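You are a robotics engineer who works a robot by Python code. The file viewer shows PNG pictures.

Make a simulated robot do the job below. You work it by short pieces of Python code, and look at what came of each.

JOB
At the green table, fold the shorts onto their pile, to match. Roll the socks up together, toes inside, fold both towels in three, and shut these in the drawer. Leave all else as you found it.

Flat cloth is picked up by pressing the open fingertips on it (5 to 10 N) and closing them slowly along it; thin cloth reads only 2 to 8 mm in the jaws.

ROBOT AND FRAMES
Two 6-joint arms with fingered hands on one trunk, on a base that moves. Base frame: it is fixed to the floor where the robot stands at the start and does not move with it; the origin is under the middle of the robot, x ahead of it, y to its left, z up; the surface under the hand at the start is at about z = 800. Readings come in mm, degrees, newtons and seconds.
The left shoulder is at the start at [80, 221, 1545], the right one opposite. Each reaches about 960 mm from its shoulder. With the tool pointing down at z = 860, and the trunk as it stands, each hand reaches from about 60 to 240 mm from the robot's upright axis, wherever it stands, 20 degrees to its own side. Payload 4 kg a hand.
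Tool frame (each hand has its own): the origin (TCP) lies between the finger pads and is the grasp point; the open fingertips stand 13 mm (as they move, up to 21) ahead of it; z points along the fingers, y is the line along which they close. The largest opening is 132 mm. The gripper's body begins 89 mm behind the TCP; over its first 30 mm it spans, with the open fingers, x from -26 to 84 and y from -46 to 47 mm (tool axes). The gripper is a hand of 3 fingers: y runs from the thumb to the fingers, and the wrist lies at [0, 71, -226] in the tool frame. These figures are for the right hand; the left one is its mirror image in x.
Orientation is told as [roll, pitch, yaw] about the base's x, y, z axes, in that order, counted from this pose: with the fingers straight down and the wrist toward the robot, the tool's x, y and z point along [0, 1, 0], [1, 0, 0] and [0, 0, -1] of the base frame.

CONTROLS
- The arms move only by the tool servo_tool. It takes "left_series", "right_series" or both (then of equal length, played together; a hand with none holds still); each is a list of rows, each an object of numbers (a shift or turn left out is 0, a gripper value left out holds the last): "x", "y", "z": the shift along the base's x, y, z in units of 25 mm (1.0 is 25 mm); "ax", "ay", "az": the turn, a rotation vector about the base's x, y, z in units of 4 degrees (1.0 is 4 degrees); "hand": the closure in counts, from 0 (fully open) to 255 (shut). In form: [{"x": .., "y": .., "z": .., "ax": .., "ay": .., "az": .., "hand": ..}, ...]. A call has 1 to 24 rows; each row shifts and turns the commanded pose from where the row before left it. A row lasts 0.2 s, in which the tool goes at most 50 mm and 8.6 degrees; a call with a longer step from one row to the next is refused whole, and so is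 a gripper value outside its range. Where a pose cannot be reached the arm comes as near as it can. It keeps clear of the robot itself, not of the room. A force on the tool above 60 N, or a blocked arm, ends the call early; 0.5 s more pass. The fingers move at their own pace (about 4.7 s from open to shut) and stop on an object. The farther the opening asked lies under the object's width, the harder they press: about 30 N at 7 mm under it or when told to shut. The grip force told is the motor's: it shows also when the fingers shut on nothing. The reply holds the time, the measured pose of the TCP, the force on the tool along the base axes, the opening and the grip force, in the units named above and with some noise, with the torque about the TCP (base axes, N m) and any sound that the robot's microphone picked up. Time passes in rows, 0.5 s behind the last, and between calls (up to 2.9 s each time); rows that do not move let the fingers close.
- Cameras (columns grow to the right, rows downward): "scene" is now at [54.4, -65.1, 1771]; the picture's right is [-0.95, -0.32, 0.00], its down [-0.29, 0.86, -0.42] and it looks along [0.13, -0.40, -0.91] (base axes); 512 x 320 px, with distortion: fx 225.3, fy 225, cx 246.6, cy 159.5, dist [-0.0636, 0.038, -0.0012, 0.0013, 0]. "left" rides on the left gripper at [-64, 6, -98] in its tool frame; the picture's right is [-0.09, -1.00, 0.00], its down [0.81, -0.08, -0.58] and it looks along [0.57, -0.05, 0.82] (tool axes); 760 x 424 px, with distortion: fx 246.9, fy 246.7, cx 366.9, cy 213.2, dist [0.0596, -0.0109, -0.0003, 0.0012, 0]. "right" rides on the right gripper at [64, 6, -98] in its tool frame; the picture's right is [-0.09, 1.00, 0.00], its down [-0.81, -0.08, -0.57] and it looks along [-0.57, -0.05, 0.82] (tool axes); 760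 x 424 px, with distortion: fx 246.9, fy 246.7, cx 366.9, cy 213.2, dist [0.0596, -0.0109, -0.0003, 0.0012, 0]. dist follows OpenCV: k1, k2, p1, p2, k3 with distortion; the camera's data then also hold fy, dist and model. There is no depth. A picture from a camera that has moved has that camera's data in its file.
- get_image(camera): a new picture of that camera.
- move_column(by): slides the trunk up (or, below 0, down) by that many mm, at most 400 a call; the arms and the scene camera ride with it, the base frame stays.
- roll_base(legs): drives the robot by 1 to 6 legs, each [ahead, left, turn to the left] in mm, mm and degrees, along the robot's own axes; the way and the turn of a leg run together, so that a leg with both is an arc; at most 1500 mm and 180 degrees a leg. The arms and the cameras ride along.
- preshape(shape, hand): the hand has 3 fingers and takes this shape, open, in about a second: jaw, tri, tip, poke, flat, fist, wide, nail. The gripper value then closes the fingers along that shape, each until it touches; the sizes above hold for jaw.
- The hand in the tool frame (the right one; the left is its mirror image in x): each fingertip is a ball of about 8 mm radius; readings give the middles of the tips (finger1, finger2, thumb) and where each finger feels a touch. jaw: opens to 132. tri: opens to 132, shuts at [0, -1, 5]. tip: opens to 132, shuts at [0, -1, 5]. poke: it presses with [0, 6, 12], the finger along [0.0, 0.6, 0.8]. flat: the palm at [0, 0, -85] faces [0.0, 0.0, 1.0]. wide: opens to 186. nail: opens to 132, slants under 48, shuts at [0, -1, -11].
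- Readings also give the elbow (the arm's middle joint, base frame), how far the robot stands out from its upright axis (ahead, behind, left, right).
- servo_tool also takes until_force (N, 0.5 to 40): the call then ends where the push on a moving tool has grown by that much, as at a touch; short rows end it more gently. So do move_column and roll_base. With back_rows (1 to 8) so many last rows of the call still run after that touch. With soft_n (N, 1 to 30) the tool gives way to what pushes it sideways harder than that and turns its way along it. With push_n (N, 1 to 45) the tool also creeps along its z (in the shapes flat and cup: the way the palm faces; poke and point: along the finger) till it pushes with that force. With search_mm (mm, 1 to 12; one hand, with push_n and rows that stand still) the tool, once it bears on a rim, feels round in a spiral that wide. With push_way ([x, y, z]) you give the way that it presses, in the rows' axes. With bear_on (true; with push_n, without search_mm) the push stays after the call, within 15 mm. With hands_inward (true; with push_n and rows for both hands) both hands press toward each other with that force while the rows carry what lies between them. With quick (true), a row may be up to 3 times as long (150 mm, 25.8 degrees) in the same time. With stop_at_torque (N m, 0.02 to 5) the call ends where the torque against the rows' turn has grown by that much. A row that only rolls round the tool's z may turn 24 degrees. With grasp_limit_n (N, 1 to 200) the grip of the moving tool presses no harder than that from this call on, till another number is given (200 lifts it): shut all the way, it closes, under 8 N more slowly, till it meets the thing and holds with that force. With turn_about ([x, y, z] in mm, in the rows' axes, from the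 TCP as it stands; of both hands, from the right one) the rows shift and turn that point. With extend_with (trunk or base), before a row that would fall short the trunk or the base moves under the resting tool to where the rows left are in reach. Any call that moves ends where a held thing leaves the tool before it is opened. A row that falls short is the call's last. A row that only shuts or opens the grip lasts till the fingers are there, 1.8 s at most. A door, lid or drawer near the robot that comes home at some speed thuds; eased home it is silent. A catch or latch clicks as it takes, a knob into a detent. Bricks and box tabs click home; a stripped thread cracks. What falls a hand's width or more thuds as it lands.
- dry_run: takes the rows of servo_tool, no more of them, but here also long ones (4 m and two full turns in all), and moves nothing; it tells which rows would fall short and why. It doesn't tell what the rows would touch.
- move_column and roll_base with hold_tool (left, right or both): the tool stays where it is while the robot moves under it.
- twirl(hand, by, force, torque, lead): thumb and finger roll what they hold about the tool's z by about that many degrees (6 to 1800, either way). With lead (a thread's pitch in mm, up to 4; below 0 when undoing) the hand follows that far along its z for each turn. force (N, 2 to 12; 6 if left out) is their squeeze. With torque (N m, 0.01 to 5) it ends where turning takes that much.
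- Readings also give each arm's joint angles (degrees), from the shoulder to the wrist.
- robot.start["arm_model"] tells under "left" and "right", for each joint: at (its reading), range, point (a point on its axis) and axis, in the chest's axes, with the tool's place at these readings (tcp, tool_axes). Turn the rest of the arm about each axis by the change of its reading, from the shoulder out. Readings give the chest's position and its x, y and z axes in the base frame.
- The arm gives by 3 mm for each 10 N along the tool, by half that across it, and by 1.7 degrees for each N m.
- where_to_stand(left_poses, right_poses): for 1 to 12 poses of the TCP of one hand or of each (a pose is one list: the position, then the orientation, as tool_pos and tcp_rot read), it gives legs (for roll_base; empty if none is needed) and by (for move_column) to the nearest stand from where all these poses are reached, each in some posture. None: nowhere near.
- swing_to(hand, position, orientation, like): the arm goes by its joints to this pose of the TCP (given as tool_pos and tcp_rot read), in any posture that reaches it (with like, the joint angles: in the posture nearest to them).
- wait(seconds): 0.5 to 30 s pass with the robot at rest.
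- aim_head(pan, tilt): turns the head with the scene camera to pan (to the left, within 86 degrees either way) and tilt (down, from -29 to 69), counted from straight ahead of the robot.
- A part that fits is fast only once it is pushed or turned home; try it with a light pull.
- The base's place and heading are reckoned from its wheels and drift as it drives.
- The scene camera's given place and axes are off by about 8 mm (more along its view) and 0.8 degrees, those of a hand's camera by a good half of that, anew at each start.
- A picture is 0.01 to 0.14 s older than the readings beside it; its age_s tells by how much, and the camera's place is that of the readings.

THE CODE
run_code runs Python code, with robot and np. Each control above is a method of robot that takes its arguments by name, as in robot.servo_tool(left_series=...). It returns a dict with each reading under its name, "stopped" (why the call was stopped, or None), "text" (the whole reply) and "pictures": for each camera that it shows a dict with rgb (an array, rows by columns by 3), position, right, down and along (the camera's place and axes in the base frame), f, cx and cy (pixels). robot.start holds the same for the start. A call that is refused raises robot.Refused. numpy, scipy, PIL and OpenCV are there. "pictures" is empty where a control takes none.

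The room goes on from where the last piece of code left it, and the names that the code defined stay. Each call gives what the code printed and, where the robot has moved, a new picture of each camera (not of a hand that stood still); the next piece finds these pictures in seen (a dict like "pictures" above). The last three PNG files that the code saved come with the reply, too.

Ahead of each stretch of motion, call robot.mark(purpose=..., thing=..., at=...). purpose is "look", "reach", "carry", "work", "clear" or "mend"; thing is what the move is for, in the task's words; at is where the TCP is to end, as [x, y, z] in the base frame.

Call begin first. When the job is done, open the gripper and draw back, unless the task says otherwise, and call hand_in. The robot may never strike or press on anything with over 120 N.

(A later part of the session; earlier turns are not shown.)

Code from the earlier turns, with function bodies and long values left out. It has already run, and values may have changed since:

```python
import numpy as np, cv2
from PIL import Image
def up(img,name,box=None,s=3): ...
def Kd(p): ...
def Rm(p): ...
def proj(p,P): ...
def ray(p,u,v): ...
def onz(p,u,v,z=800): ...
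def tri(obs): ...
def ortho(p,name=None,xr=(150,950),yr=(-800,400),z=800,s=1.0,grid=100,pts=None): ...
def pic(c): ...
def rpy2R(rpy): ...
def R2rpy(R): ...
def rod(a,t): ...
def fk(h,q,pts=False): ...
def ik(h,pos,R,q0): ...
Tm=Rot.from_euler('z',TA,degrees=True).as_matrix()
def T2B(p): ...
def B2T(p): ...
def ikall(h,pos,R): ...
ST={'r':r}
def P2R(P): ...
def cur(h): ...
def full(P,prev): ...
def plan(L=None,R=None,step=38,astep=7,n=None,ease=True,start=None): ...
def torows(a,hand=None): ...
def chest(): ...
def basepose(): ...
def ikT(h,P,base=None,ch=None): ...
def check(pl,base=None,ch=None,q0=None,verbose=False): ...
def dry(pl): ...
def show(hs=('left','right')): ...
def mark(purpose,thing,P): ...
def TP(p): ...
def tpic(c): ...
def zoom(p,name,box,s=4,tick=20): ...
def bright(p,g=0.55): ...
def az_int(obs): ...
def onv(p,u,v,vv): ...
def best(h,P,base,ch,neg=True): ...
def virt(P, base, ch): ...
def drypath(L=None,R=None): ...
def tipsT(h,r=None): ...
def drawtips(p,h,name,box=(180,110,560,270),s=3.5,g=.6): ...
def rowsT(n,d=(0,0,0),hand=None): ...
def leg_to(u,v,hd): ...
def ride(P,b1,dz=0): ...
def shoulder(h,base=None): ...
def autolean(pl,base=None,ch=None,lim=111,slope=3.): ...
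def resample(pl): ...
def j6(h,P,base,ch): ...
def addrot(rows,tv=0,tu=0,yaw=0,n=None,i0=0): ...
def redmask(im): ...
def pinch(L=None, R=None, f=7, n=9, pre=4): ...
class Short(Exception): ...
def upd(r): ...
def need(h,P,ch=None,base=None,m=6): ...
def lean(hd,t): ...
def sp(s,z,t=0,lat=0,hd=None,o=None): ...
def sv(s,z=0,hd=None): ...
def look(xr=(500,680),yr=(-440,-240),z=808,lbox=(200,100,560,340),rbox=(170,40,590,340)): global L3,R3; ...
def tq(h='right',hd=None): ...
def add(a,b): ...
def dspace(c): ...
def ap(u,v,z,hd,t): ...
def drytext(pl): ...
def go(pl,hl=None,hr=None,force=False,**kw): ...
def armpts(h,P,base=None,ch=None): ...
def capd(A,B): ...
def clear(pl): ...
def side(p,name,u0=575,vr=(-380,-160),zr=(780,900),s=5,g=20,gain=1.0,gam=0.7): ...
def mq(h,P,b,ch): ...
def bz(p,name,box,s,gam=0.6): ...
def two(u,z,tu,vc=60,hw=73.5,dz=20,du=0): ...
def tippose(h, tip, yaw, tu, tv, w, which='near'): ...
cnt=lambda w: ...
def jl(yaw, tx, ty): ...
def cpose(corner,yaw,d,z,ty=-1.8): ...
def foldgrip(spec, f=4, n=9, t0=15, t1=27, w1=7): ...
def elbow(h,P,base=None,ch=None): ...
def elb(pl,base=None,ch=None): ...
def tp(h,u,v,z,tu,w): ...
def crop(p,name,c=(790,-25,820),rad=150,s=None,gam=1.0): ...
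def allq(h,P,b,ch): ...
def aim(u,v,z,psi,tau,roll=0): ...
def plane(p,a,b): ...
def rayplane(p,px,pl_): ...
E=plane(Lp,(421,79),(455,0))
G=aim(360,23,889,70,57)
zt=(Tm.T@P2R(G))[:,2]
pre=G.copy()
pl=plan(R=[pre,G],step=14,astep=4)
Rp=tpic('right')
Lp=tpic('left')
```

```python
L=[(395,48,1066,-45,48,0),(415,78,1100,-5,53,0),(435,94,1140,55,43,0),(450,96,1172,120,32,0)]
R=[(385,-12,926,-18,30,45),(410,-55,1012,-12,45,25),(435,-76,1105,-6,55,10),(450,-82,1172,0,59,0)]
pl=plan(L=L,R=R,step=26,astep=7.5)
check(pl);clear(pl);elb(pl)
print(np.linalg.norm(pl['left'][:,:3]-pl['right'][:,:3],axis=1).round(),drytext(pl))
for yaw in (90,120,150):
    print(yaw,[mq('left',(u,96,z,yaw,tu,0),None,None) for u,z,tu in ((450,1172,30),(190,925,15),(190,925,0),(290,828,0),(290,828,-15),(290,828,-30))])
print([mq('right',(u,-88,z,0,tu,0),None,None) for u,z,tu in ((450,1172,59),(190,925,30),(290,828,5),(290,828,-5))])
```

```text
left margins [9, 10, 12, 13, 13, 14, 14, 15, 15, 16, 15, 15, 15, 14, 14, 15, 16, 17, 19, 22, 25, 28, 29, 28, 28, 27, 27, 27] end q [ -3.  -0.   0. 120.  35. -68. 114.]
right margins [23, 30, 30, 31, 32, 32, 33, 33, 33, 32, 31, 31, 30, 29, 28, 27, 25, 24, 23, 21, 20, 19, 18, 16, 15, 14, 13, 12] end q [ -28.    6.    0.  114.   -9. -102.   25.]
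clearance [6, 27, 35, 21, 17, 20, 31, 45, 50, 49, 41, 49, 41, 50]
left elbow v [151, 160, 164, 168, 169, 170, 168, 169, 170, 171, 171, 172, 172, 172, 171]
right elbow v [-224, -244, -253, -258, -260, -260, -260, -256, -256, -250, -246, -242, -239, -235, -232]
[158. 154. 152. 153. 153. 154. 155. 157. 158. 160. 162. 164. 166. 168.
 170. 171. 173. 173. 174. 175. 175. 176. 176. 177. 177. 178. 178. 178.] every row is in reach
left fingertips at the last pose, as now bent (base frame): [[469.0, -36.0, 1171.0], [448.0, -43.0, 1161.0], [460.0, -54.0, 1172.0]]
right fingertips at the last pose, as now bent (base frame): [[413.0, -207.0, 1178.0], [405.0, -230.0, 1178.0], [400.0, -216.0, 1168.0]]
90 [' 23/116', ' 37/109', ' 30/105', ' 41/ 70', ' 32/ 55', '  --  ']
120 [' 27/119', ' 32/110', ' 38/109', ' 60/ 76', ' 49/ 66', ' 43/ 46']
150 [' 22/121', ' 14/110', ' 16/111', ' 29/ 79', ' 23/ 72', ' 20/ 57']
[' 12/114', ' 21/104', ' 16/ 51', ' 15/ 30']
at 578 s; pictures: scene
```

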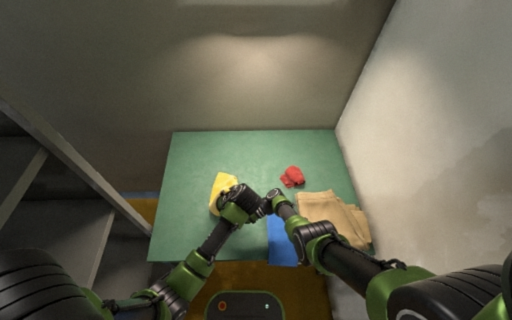

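```python
L=[(395,46,1064,-45,48,0),(415,74,1098,-5,53,0),(435,90,1140,55,43,0),(450,94,1172,120,32,0)]
R=[(385,-12,928,-18,30,45),(410,-50,1014,-12,45,25),(435,-70,1105,-6,55,10),(450,-78,1172,0,59,0)]
pl=plan(L=L,R=R,step=26,astep=7.5)
clear(pl);print(np.linalg.norm(pl['left'][:,:3]-pl['right'][:,:3],axis=1).round())
mark('work','yellow towel',np.array(R[-1]))
go(pl)
show()
S=tpic('scene');bz(S,'c.png',(180,130,300,250),8,0.9)
```

```text
clearance [6, 23, 29, 14, 11, 5, 14, 36, 39, 43, 37, 38, 36, 32]
[158. 154. 149. 148. 147. 147. 147. 148. 149. 150. 152. 153. 155. 157.
 159. 161. 162. 164. 165. 166. 167. 168. 169. 170. 171. 172. 172. 172.]
  >> stops so far: 1
  >> stops so far: 1
left [ 450.5   94.6 1171.9  120.1   31.9   -0. ] F [-1.   0.3  0.6] w 4.5 g 13.5 q [ -3   0   0 120  34 -68 115]
right [ 4.5000e+02 -7.8300e+01  1.1724e+03 -0.0000e+00  5.8800e+01 -3.0000e-01] F [-1.3 -2.1 -3.2] w 9.6 g 30.2 q [ -29    6    0  114  -10 -103   26]
t 584.8 base [-1.359e+02 -5.010e+01  1.000e-01] ch 1583.8 stopped None []
at 585 s; pictures: scene, right, left, c.png
```

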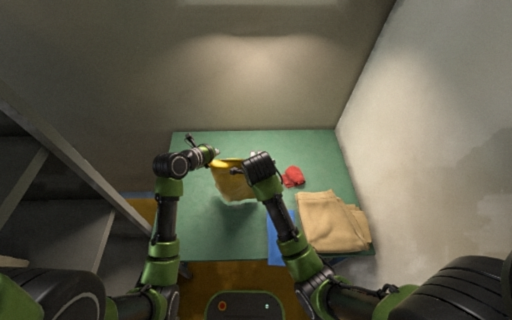

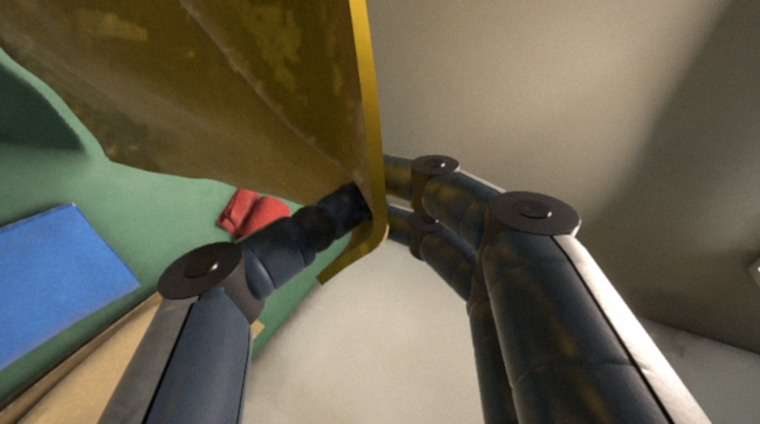

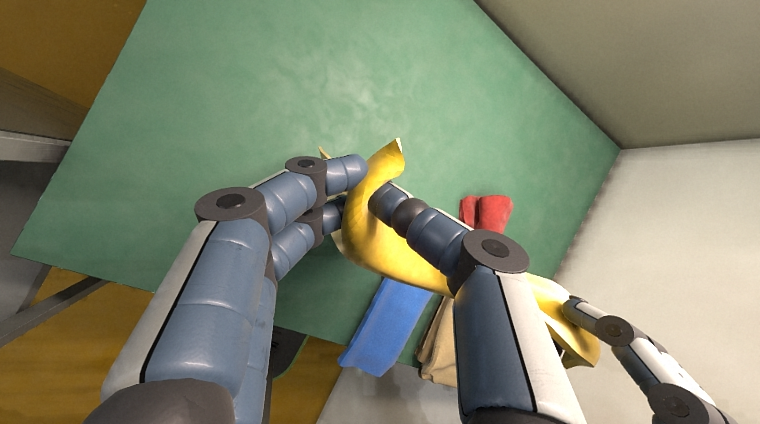

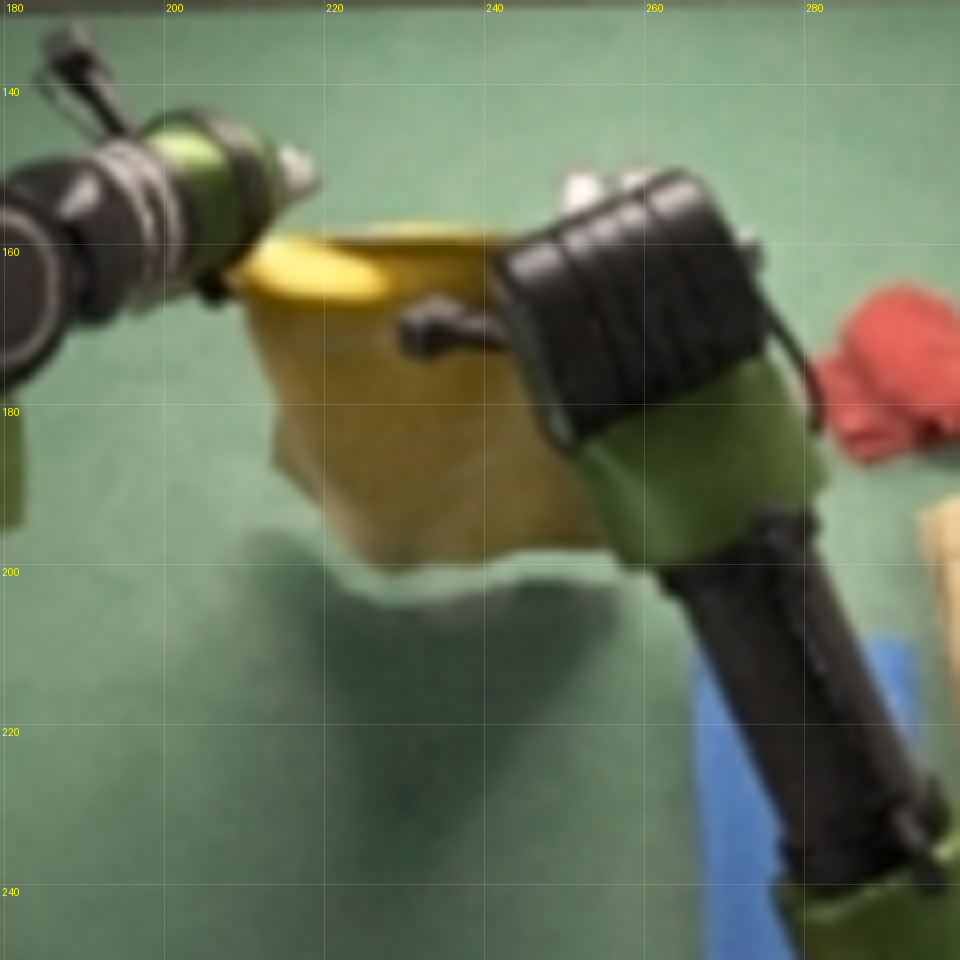

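```python
pl=plan(L=[(445,100,1172,155,22,0)],R=[(450,-82,1172,0,59,0)],step=20,astep=7)
check(pl);clear(pl);elb(pl)
mark('work','yellow towel',pl['left'][-1])
go(pl)
show()
S=tpic('scene');Rp=tpic('right');Lp=tpic('left');bz(S,'c.png',(180,130,300,250),8,0.9)
```

```text
left margins [27, 27, 26, 26, 26, 23, 16, 13] end q [ -7.   1.   0. 121.  11. -62. 159.]
right margins [12, 12, 12, 12, 12, 12, 12, 12] end q [ -28.    6.    0.  114.   -9. -102.   25.]
clearance [38, 38, 47, 47]
left elbow v [171, 171, 170, 168, 168]
right elbow v [-230, -230, -231, -231, -231]
  >> stops so far: 1
left [4.4490e+02 9.9900e+01 1.1718e+03 1.5510e+02 2.2000e+01 2.0000e-01] F [-0.  -0.9  1. ] w 4.8 g 12.9 q [ -7   1   0 121  11 -62 159]
right [ 4.501e+02 -8.140e+01  1.172e+03 -0.000e+00  5.880e+01 -3.000e-01] F [-1.5 -0.5 -2.3] w 9.6 g 30.0 q [ -29    6    0  114   -9 -103   25]
t 587.2 base [-1.359e+02 -5.010e+01  1.000e-01] ch 1583.8 stopped None []
at 588 s; pictures: scene, right, left, c.png
```

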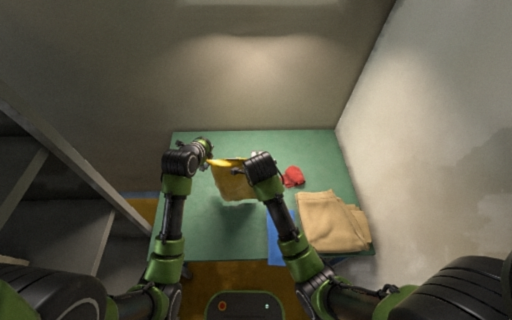

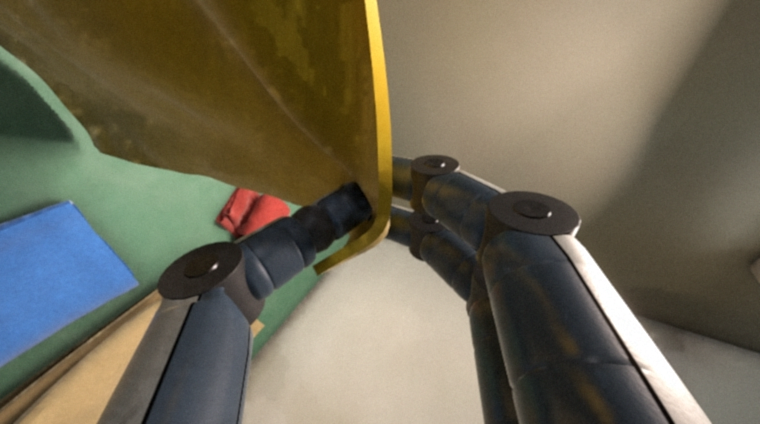

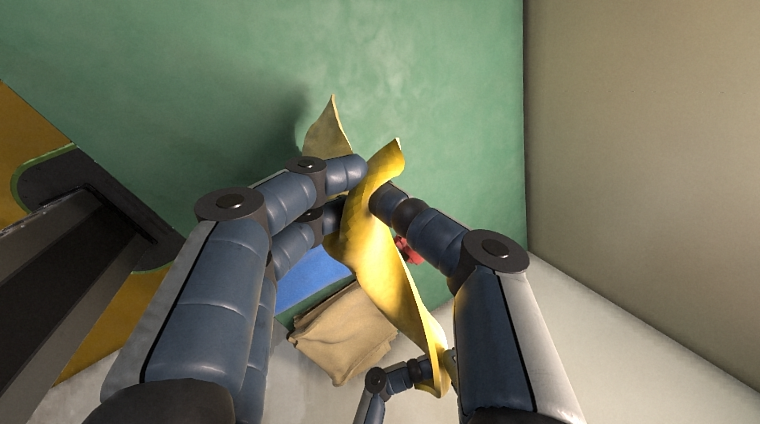

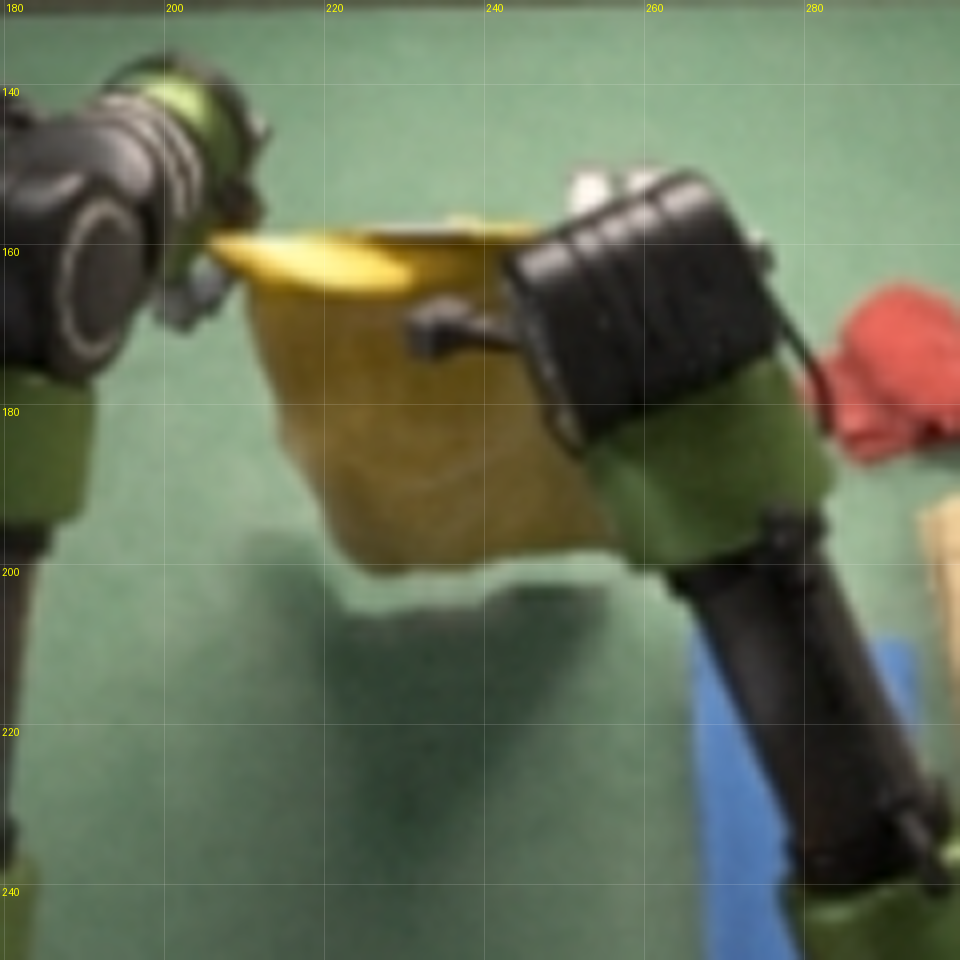

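```python
S=tpic('scene');Rp=tpic('right');Lp=tpic('left')
bz(Lp,'a.png',(280,70,480,270),5,0.9);bz(Rp,'b.png',(0,0,260,220),4,0.7)
for z in (820,835,850,865): print(z,'LB',onz(Lp,333,95,z).round(),onz(S,214,185,z).round(),'RB',onz(Rp,98,152,z).round(),onz(S,256,198.5,z).round(),'mid',onz(S,226,201,z).round(),onz(S,245,198.5,z).round())
```

```text
820 LB [524. 107. 820.] [522. 117. 820.] RB [ 446. -100.  820.] [449. -93. 820.] mid [435.  52. 820.] [449. -40. 820.]
835 LB [520. 109. 835.] [514. 114. 835.] RB [443. -97. 835.] [442. -92. 835.] mid [428.  50. 835.] [442. -40. 835.]
850 LB [517. 111. 850.] [506. 112. 850.] RB [440. -94. 850.] [435. -92. 850.] mid [422.  49. 850.] [435. -40. 850.]
865 LB [514. 113. 865.] [498. 109. 865.] RB [437. -90. 865.] [428. -91. 865.] mid [415.  47. 865.] [428. -40. 865.]
at 588 s; pictures: a.png, b.png
```

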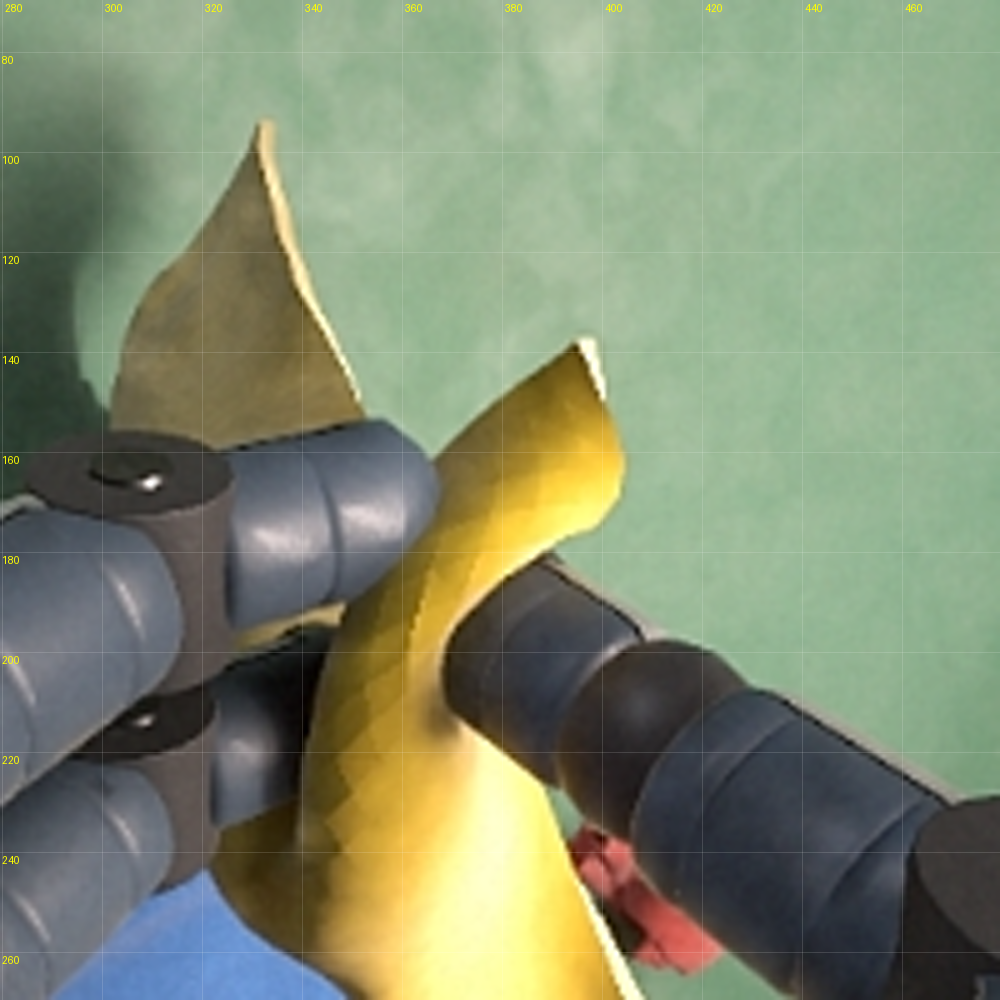

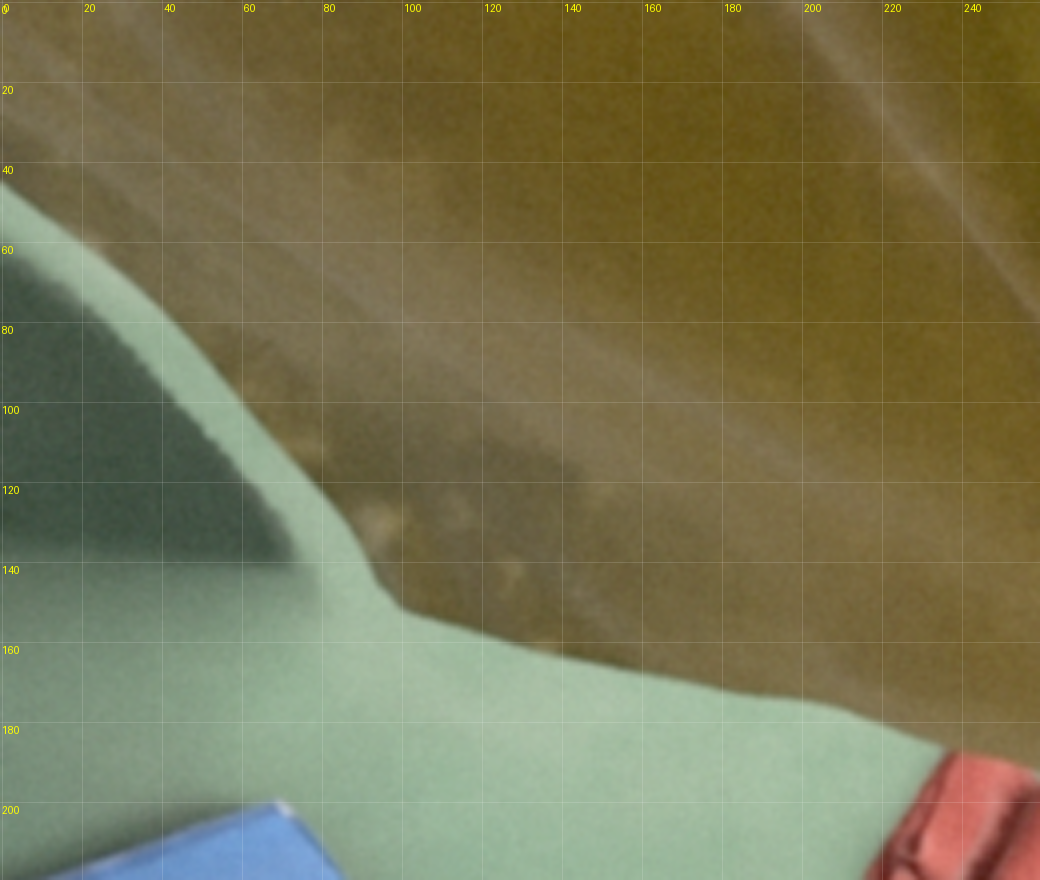

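```python
L=[(505,98,1152,155,22,0),(480,98,1112,155,20,0),(182,98,918,152,12,0)]
R=[(510,-83,1152,0,56,0),(485,-83,1112,0,53,0),(185,-83,918,0,34,0)]
pl=plan(L=L,R=R,step=22,astep=7)
check(pl);clear(pl);elb(pl)
mark('work','yellow towel',np.array(R[-1]))
go(pl)
show()
S=tpic('scene');Rp=tpic('right');Lp=tpic('left')
ortho(S,'s.png',xr=(140,520),yr=(-200,200),s=2.8,grid=20,z=802)
```

```text
left margins [13, 13, 14, 14, 15, 15, 15, 15, 15, 16, 16, 16, 16, 16, 17, 17, 17, 17, 17, 17, 16, 14, 11, 9] end q [-19. -35.   0. 109.   8. -23. 162.]
right margins [12, 12, 13, 14, 15, 16, 16, 17, 17, 18, 18, 19, 19, 20, 20, 21, 22, 22, 23, 24, 24, 25, 26, 26] end q [-47. -19.   0. 103.   4. -88.  47.]
clearance [52, 49, 50, 42, 43, 47, 48, 39, 43, 46, 45, 43]
left elbow v [168, 163, 164, 166, 169, 173, 176, 182, 188, 198, 209, 225, 233]
right elbow v [-231, -221, -215, -224, -231, -241, -249, -258, -272, -288, -307, -325, -331]
  >> stops so far: 1
left [ 1.812e+02  9.770e+01  9.188e+02  1.520e+02  1.200e+01 -1.000e-01] F [ 0.3 -0.9  0.6] w 3.8 g 13.2 q [-18 -35   0 110   9 -24 161]
right [ 1.842e+02 -8.330e+01  9.184e+02 -3.000e-01  3.460e+01  2.000e-01] F [-0.3  0.2 -1.5] w 9.6 g 30.0 q [-48 -19   0 103   4 -87  48]
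t 592.7 base [-1.359e+02 -5.010e+01  1.000e-01] ch 1583.8 stopped None []
at 593 s; pictures: scene, right, left, s.png
```

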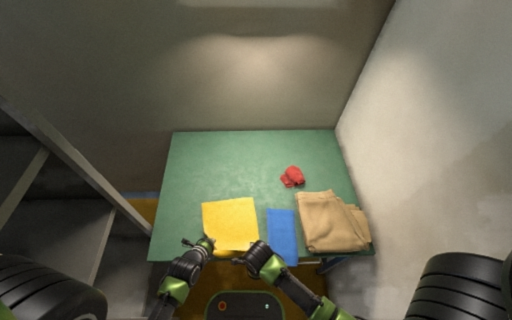

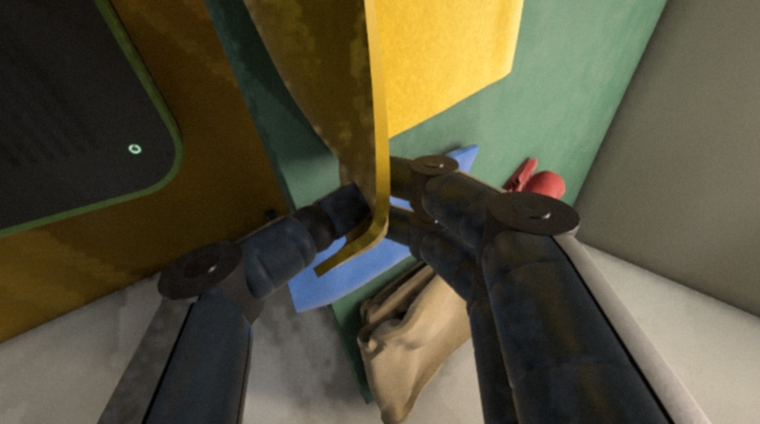

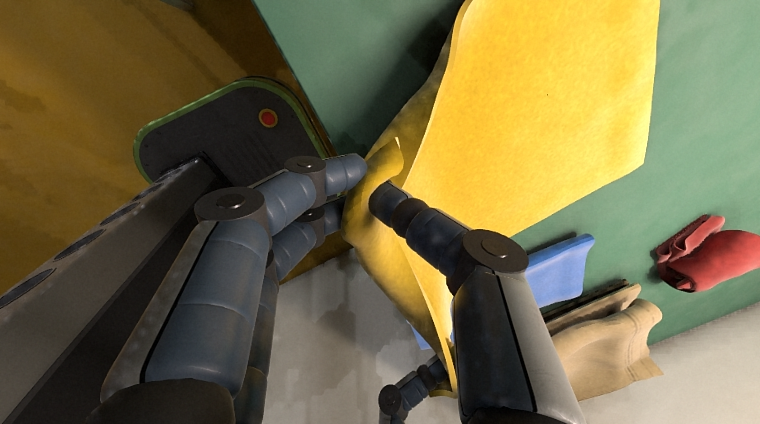

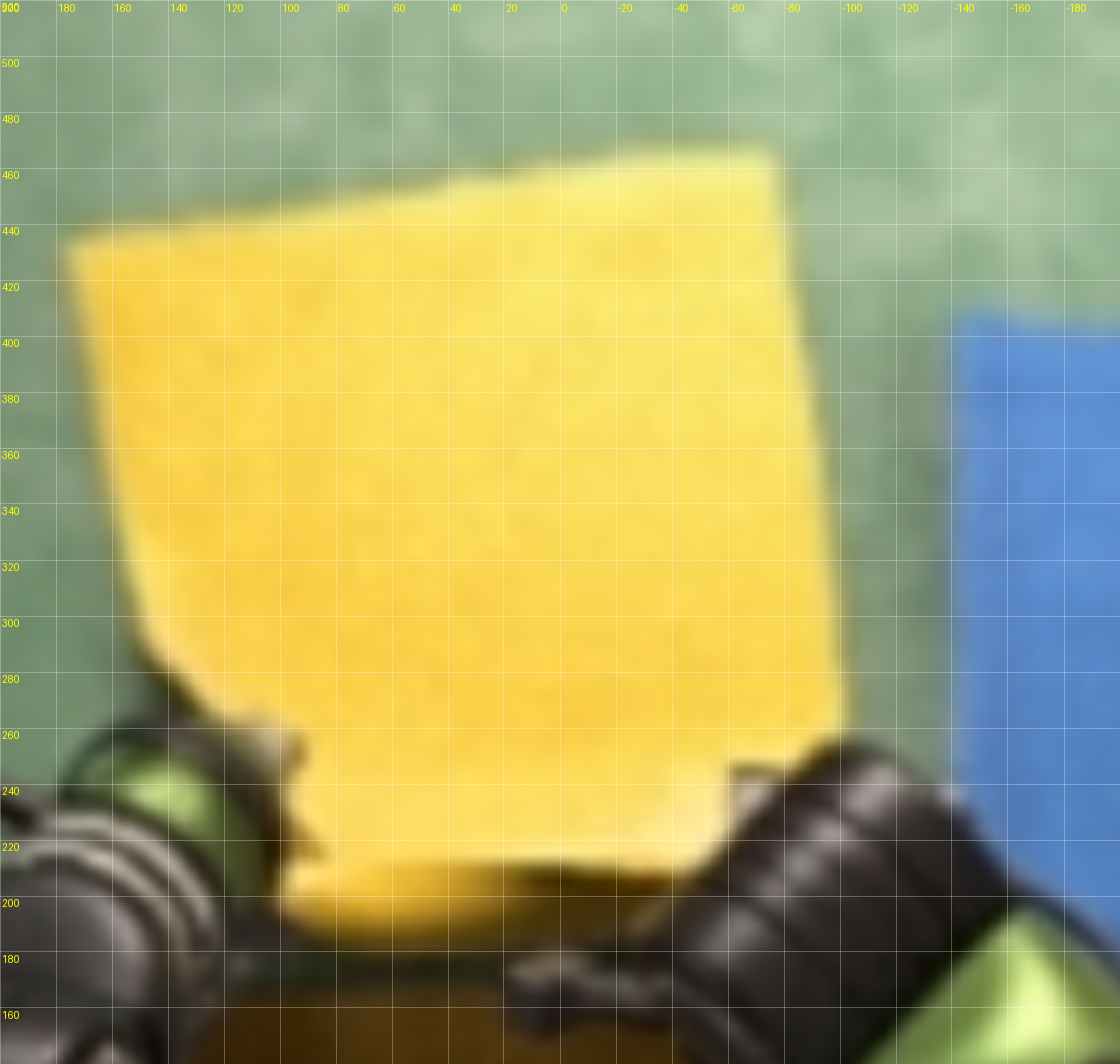

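```python
L=[(207,101,906,155,5,0),(250,106,874,157,-4,0),(273,108,826,158,-10,0)]
R=[(234,-81,908,4,20,0),(280,-79,876,7,8,1),(304,-78,827,8,0,0)]
pl=plan(L=L,R=R,step=16,astep=5)
check(pl);clear(pl);elb(pl)
mark('work','yellow towel',np.array(R[-1]))
go(pl)
show();print(tipsT('left').round(),tipsT('right').round())
S=tpic('scene');Rp=tpic('right');Lp=tpic('left')
ortho(S,'s.png',xr=(140,520),yr=(-200,200),s=2.8,grid=20,z=805)
```

```text
left margins [10, 10, 10, 10, 11, 11, 12, 12, 12, 12, 13, 13, 14] end q [ -8.  -7.   0.  78.  15. -43. 158.]
right margins [27, 24, 19, 15, 11, 8, 7, 7, 7, 8, 11, 15, 18] end q [-25.  27.   0.  31.  11. -96.  14.]
clearance [43, 37, 34, 40, 43, 49, 40]
left elbow v [230, 223, 207, 193, 183, 177, 174, 174]
right elbow v [-331, -303, -268, -242, -221, -203, -181, -181]
  >> stops so far: 1
left [ 2.738e+02  1.073e+02  8.259e+02  1.580e+02 -1.040e+01 -3.000e-01] F [ 1.7 -3.3  0.5] w 4.2 g 29.9 q [ -7  -7   0  78  16 -43 158]
right [ 3.047e+02 -7.770e+01  8.273e+02  8.400e+00 -5.000e-01  1.000e-01] F [-1.1  4.1 -0.5] w 9.3 g 30.4 q [-25  26   0  32  11 -97  14]
t 595.8 base [-1.359e+02 -5.010e+01  1.000e-01] ch 1583.8 stopped None []
[[271. 120. 823.]
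 [262.  99. 823.]
 [280. 106. 823.]] [[312. -65. 824.]
 [313. -89. 825.]
 [301. -79. 828.]]
at 596 s; pictures: scene, right, left, s.png
```

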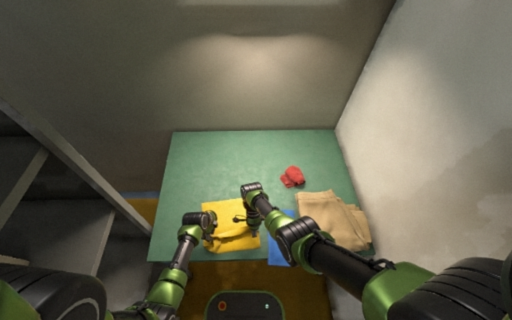

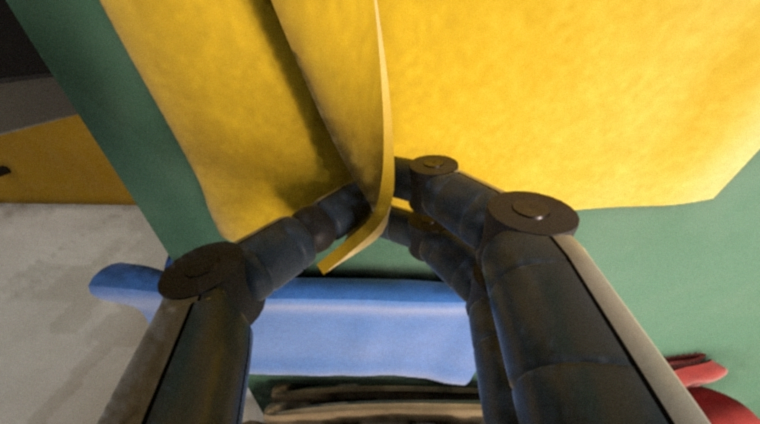

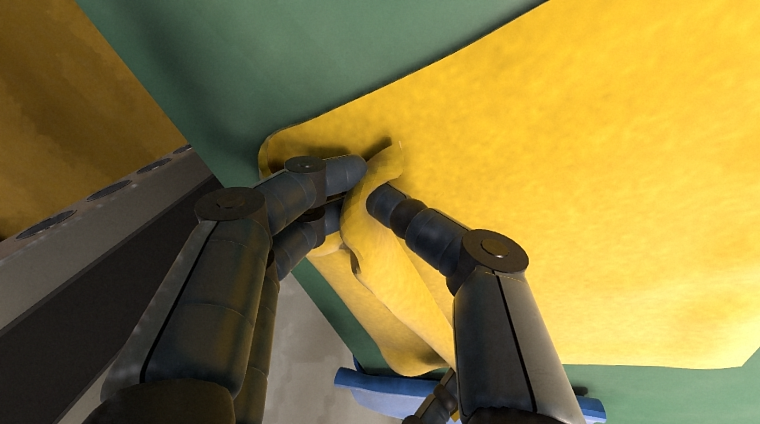

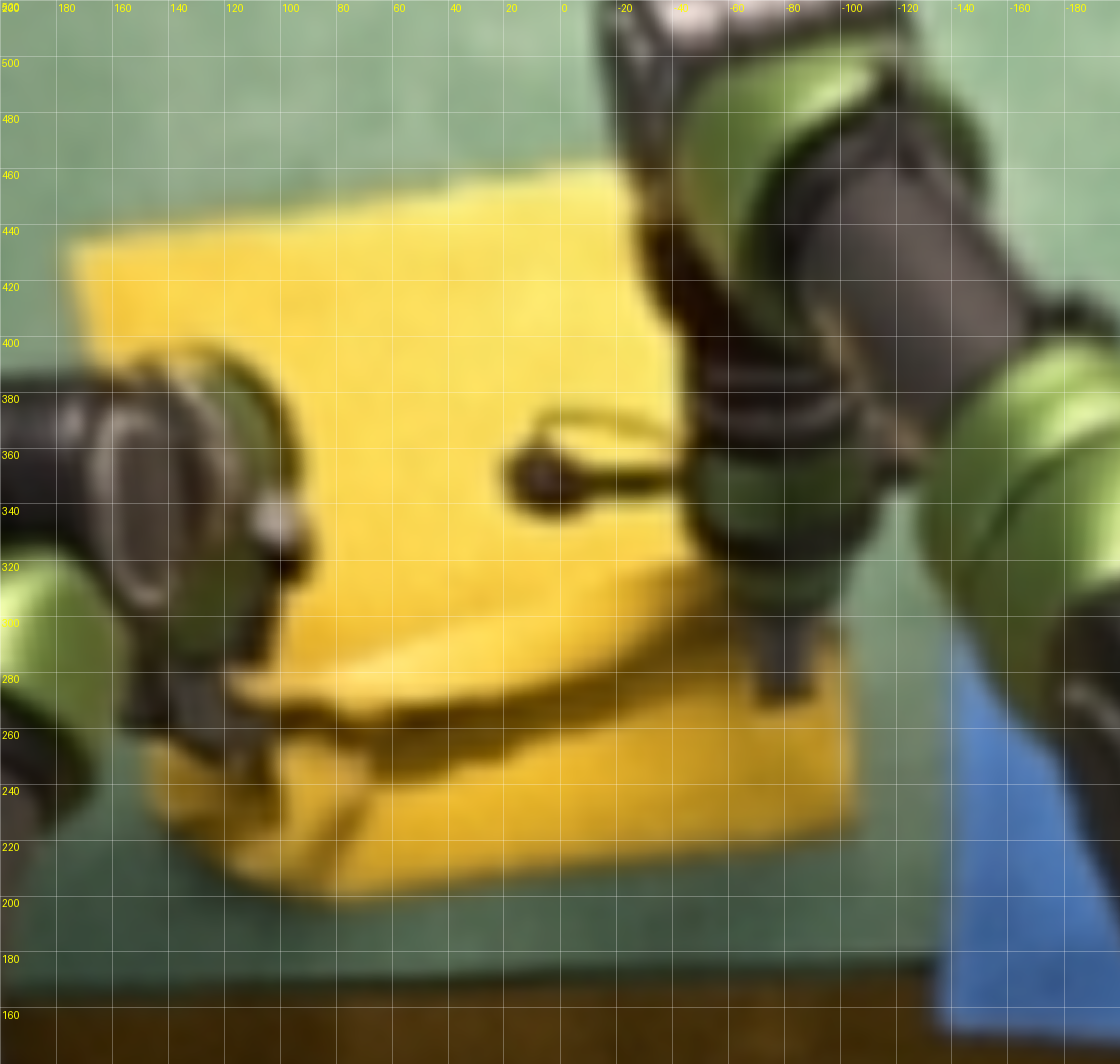

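```python
def tpy(h,u,v,z,yaw,tu,w,which='thumb'): return tippose(h,(u,v,z),yaw,tu,0,w,which)
R=[tpy('right',305,-78,829,8,6,36),tpy('right',326,-75,830,8,11,42),tpy('right',350,-72,831,8,15,42)]
L=[(280,109,832,156,-8,0),(292,116,850,152,-4,0),(300,120,872,148,0,0)]
p1=plan(L=L[:1],R=R[:1],n=7,ease=False)
p2=plan(L=L[1:],R=R[1:],n=6,ease=False,start={'left':L[0],'right':R[0]})
pl={h:np.r_[p1[h],p2[h][1:]] for h in p1}
check(pl);clear(pl)
hr=list(np.round(np.linspace(240,cnt(36),8)[1:]))+[cnt(40)]+[cnt(42)]*5
hl=list(np.round(np.linspace(250,cnt(62),12)[1:]))+[cnt(62)]*2
mark('work','yellow towel',R[-1])
go(pl,hl=hl,hr=hr)
show()
S=tpic('scene');Rp=tpic('right');Lp=tpic('left')
ortho(S,'s.png',xr=(140,520),yr=(-200,200),s=2.8,grid=20,z=805)
```

```text
left margins [14, 14, 15, 15, 16, 16, 17, 17, 21, 23, 26, 29, 31, 34] end q [ -3. -11.   0.  88.  26. -44. 138.]
right margins [18, 18, 18, 18, 18, 18, 18, 19, 20, 21, 22, 23, 24, 25] end q [-25.  25.   0.  39.   6. -89.  17.]
clearance [45, 46, 43, 46, 49, 54, 54]
  >> stops so far: 1
left [2.992e+02 1.213e+02 8.715e+02 1.479e+02 1.000e-01 3.000e-01] F [0.4 0.7 0. ] w 61.4 g 0.0 q [ -3 -11   0  89  26 -44 137]
right [ 3.777e+02 -6.880e+01  8.420e+02  7.800e+00  1.500e+01 -2.000e-01] F [-1.1 -0.4 -0.7] w 42.2 g 0.1 q [-26  25   0  40   6 -89  17]
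t 599.0 base [-1.359e+02 -5.010e+01  1.000e-01] ch 1583.8 stopped None []
at 599 s; pictures: scene, right, left, s.png
```

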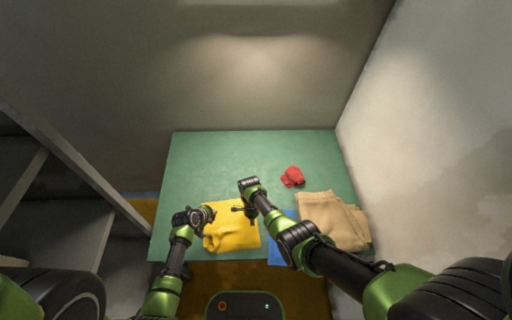

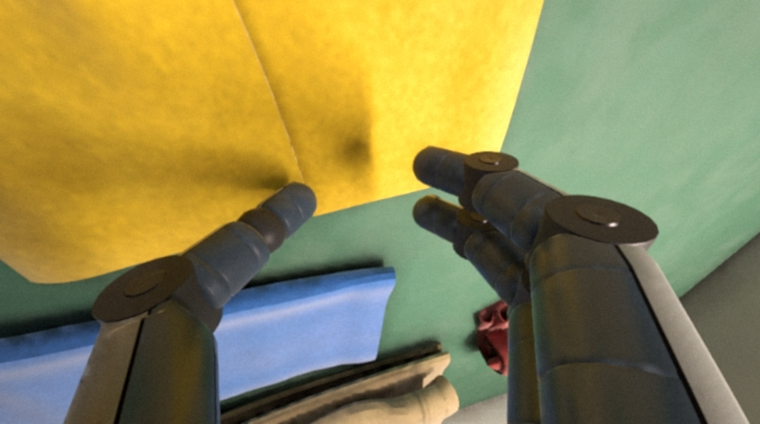

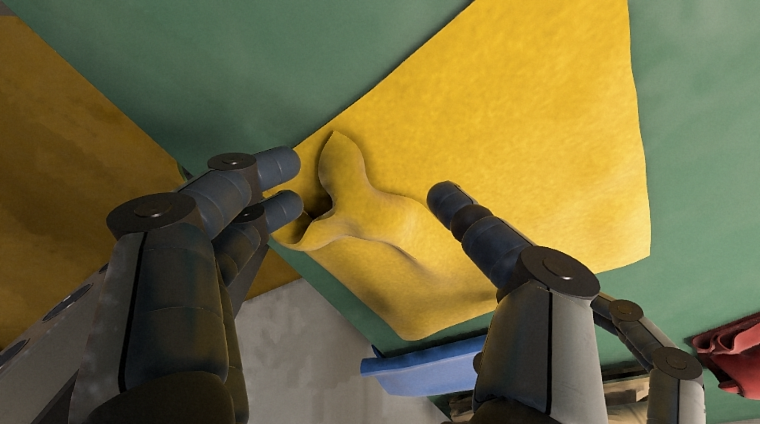

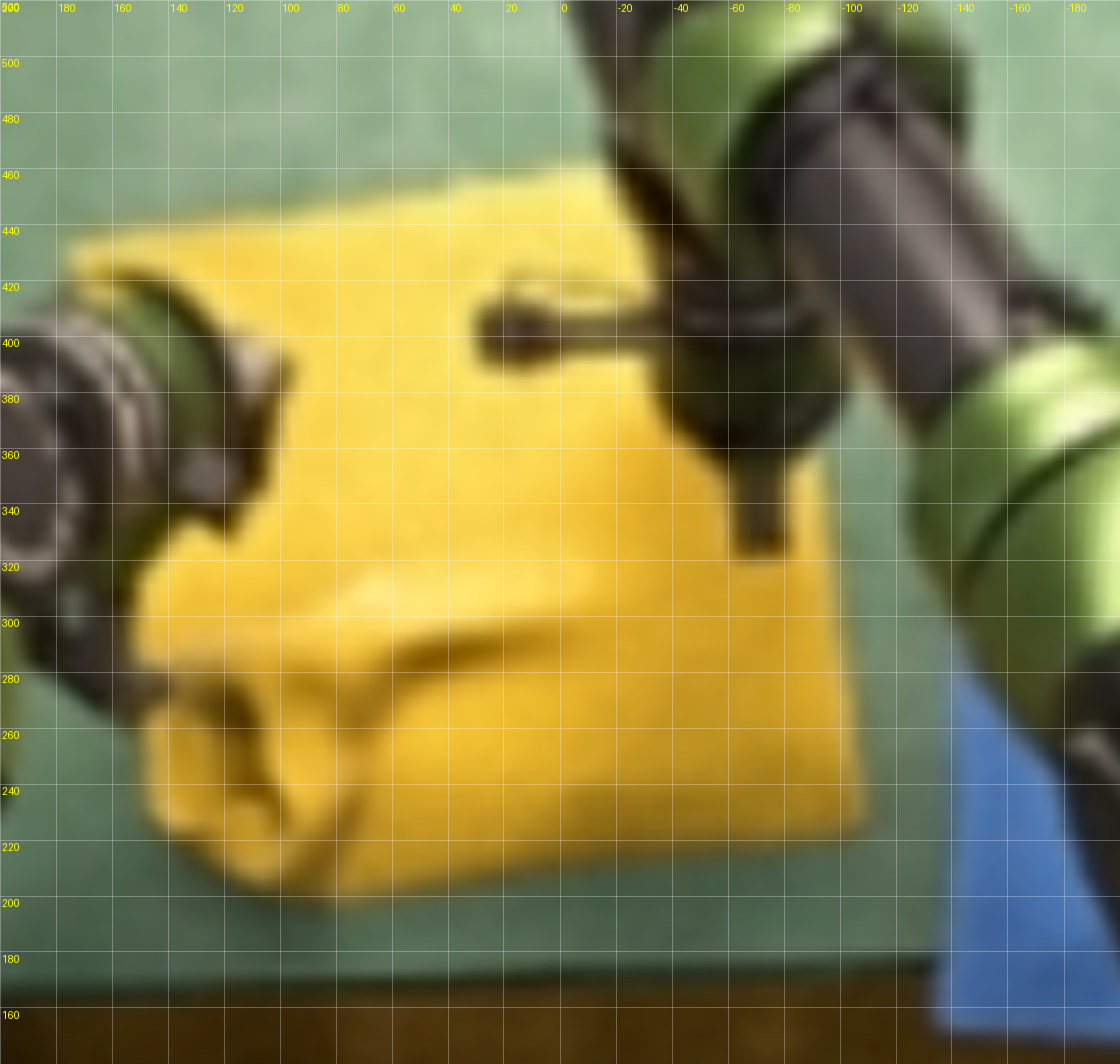

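```python
bz(Lp,'a.png',(240,100,480,320),5,0.9)
ortho(Lp,'b.png',xr=(170,380),yr=(0,200),z=815,s=5,grid=20)
bz(S,'c.png',(190,195,270,260),14,1.2)
print(Lp['position'],S['position'])
```

```text
[327.04520953 178.24769542 969.9       ] [ -17.67800656  -47.42929563 1823.        ]
at 599 s; pictures: a.png, b.png, c.png
```

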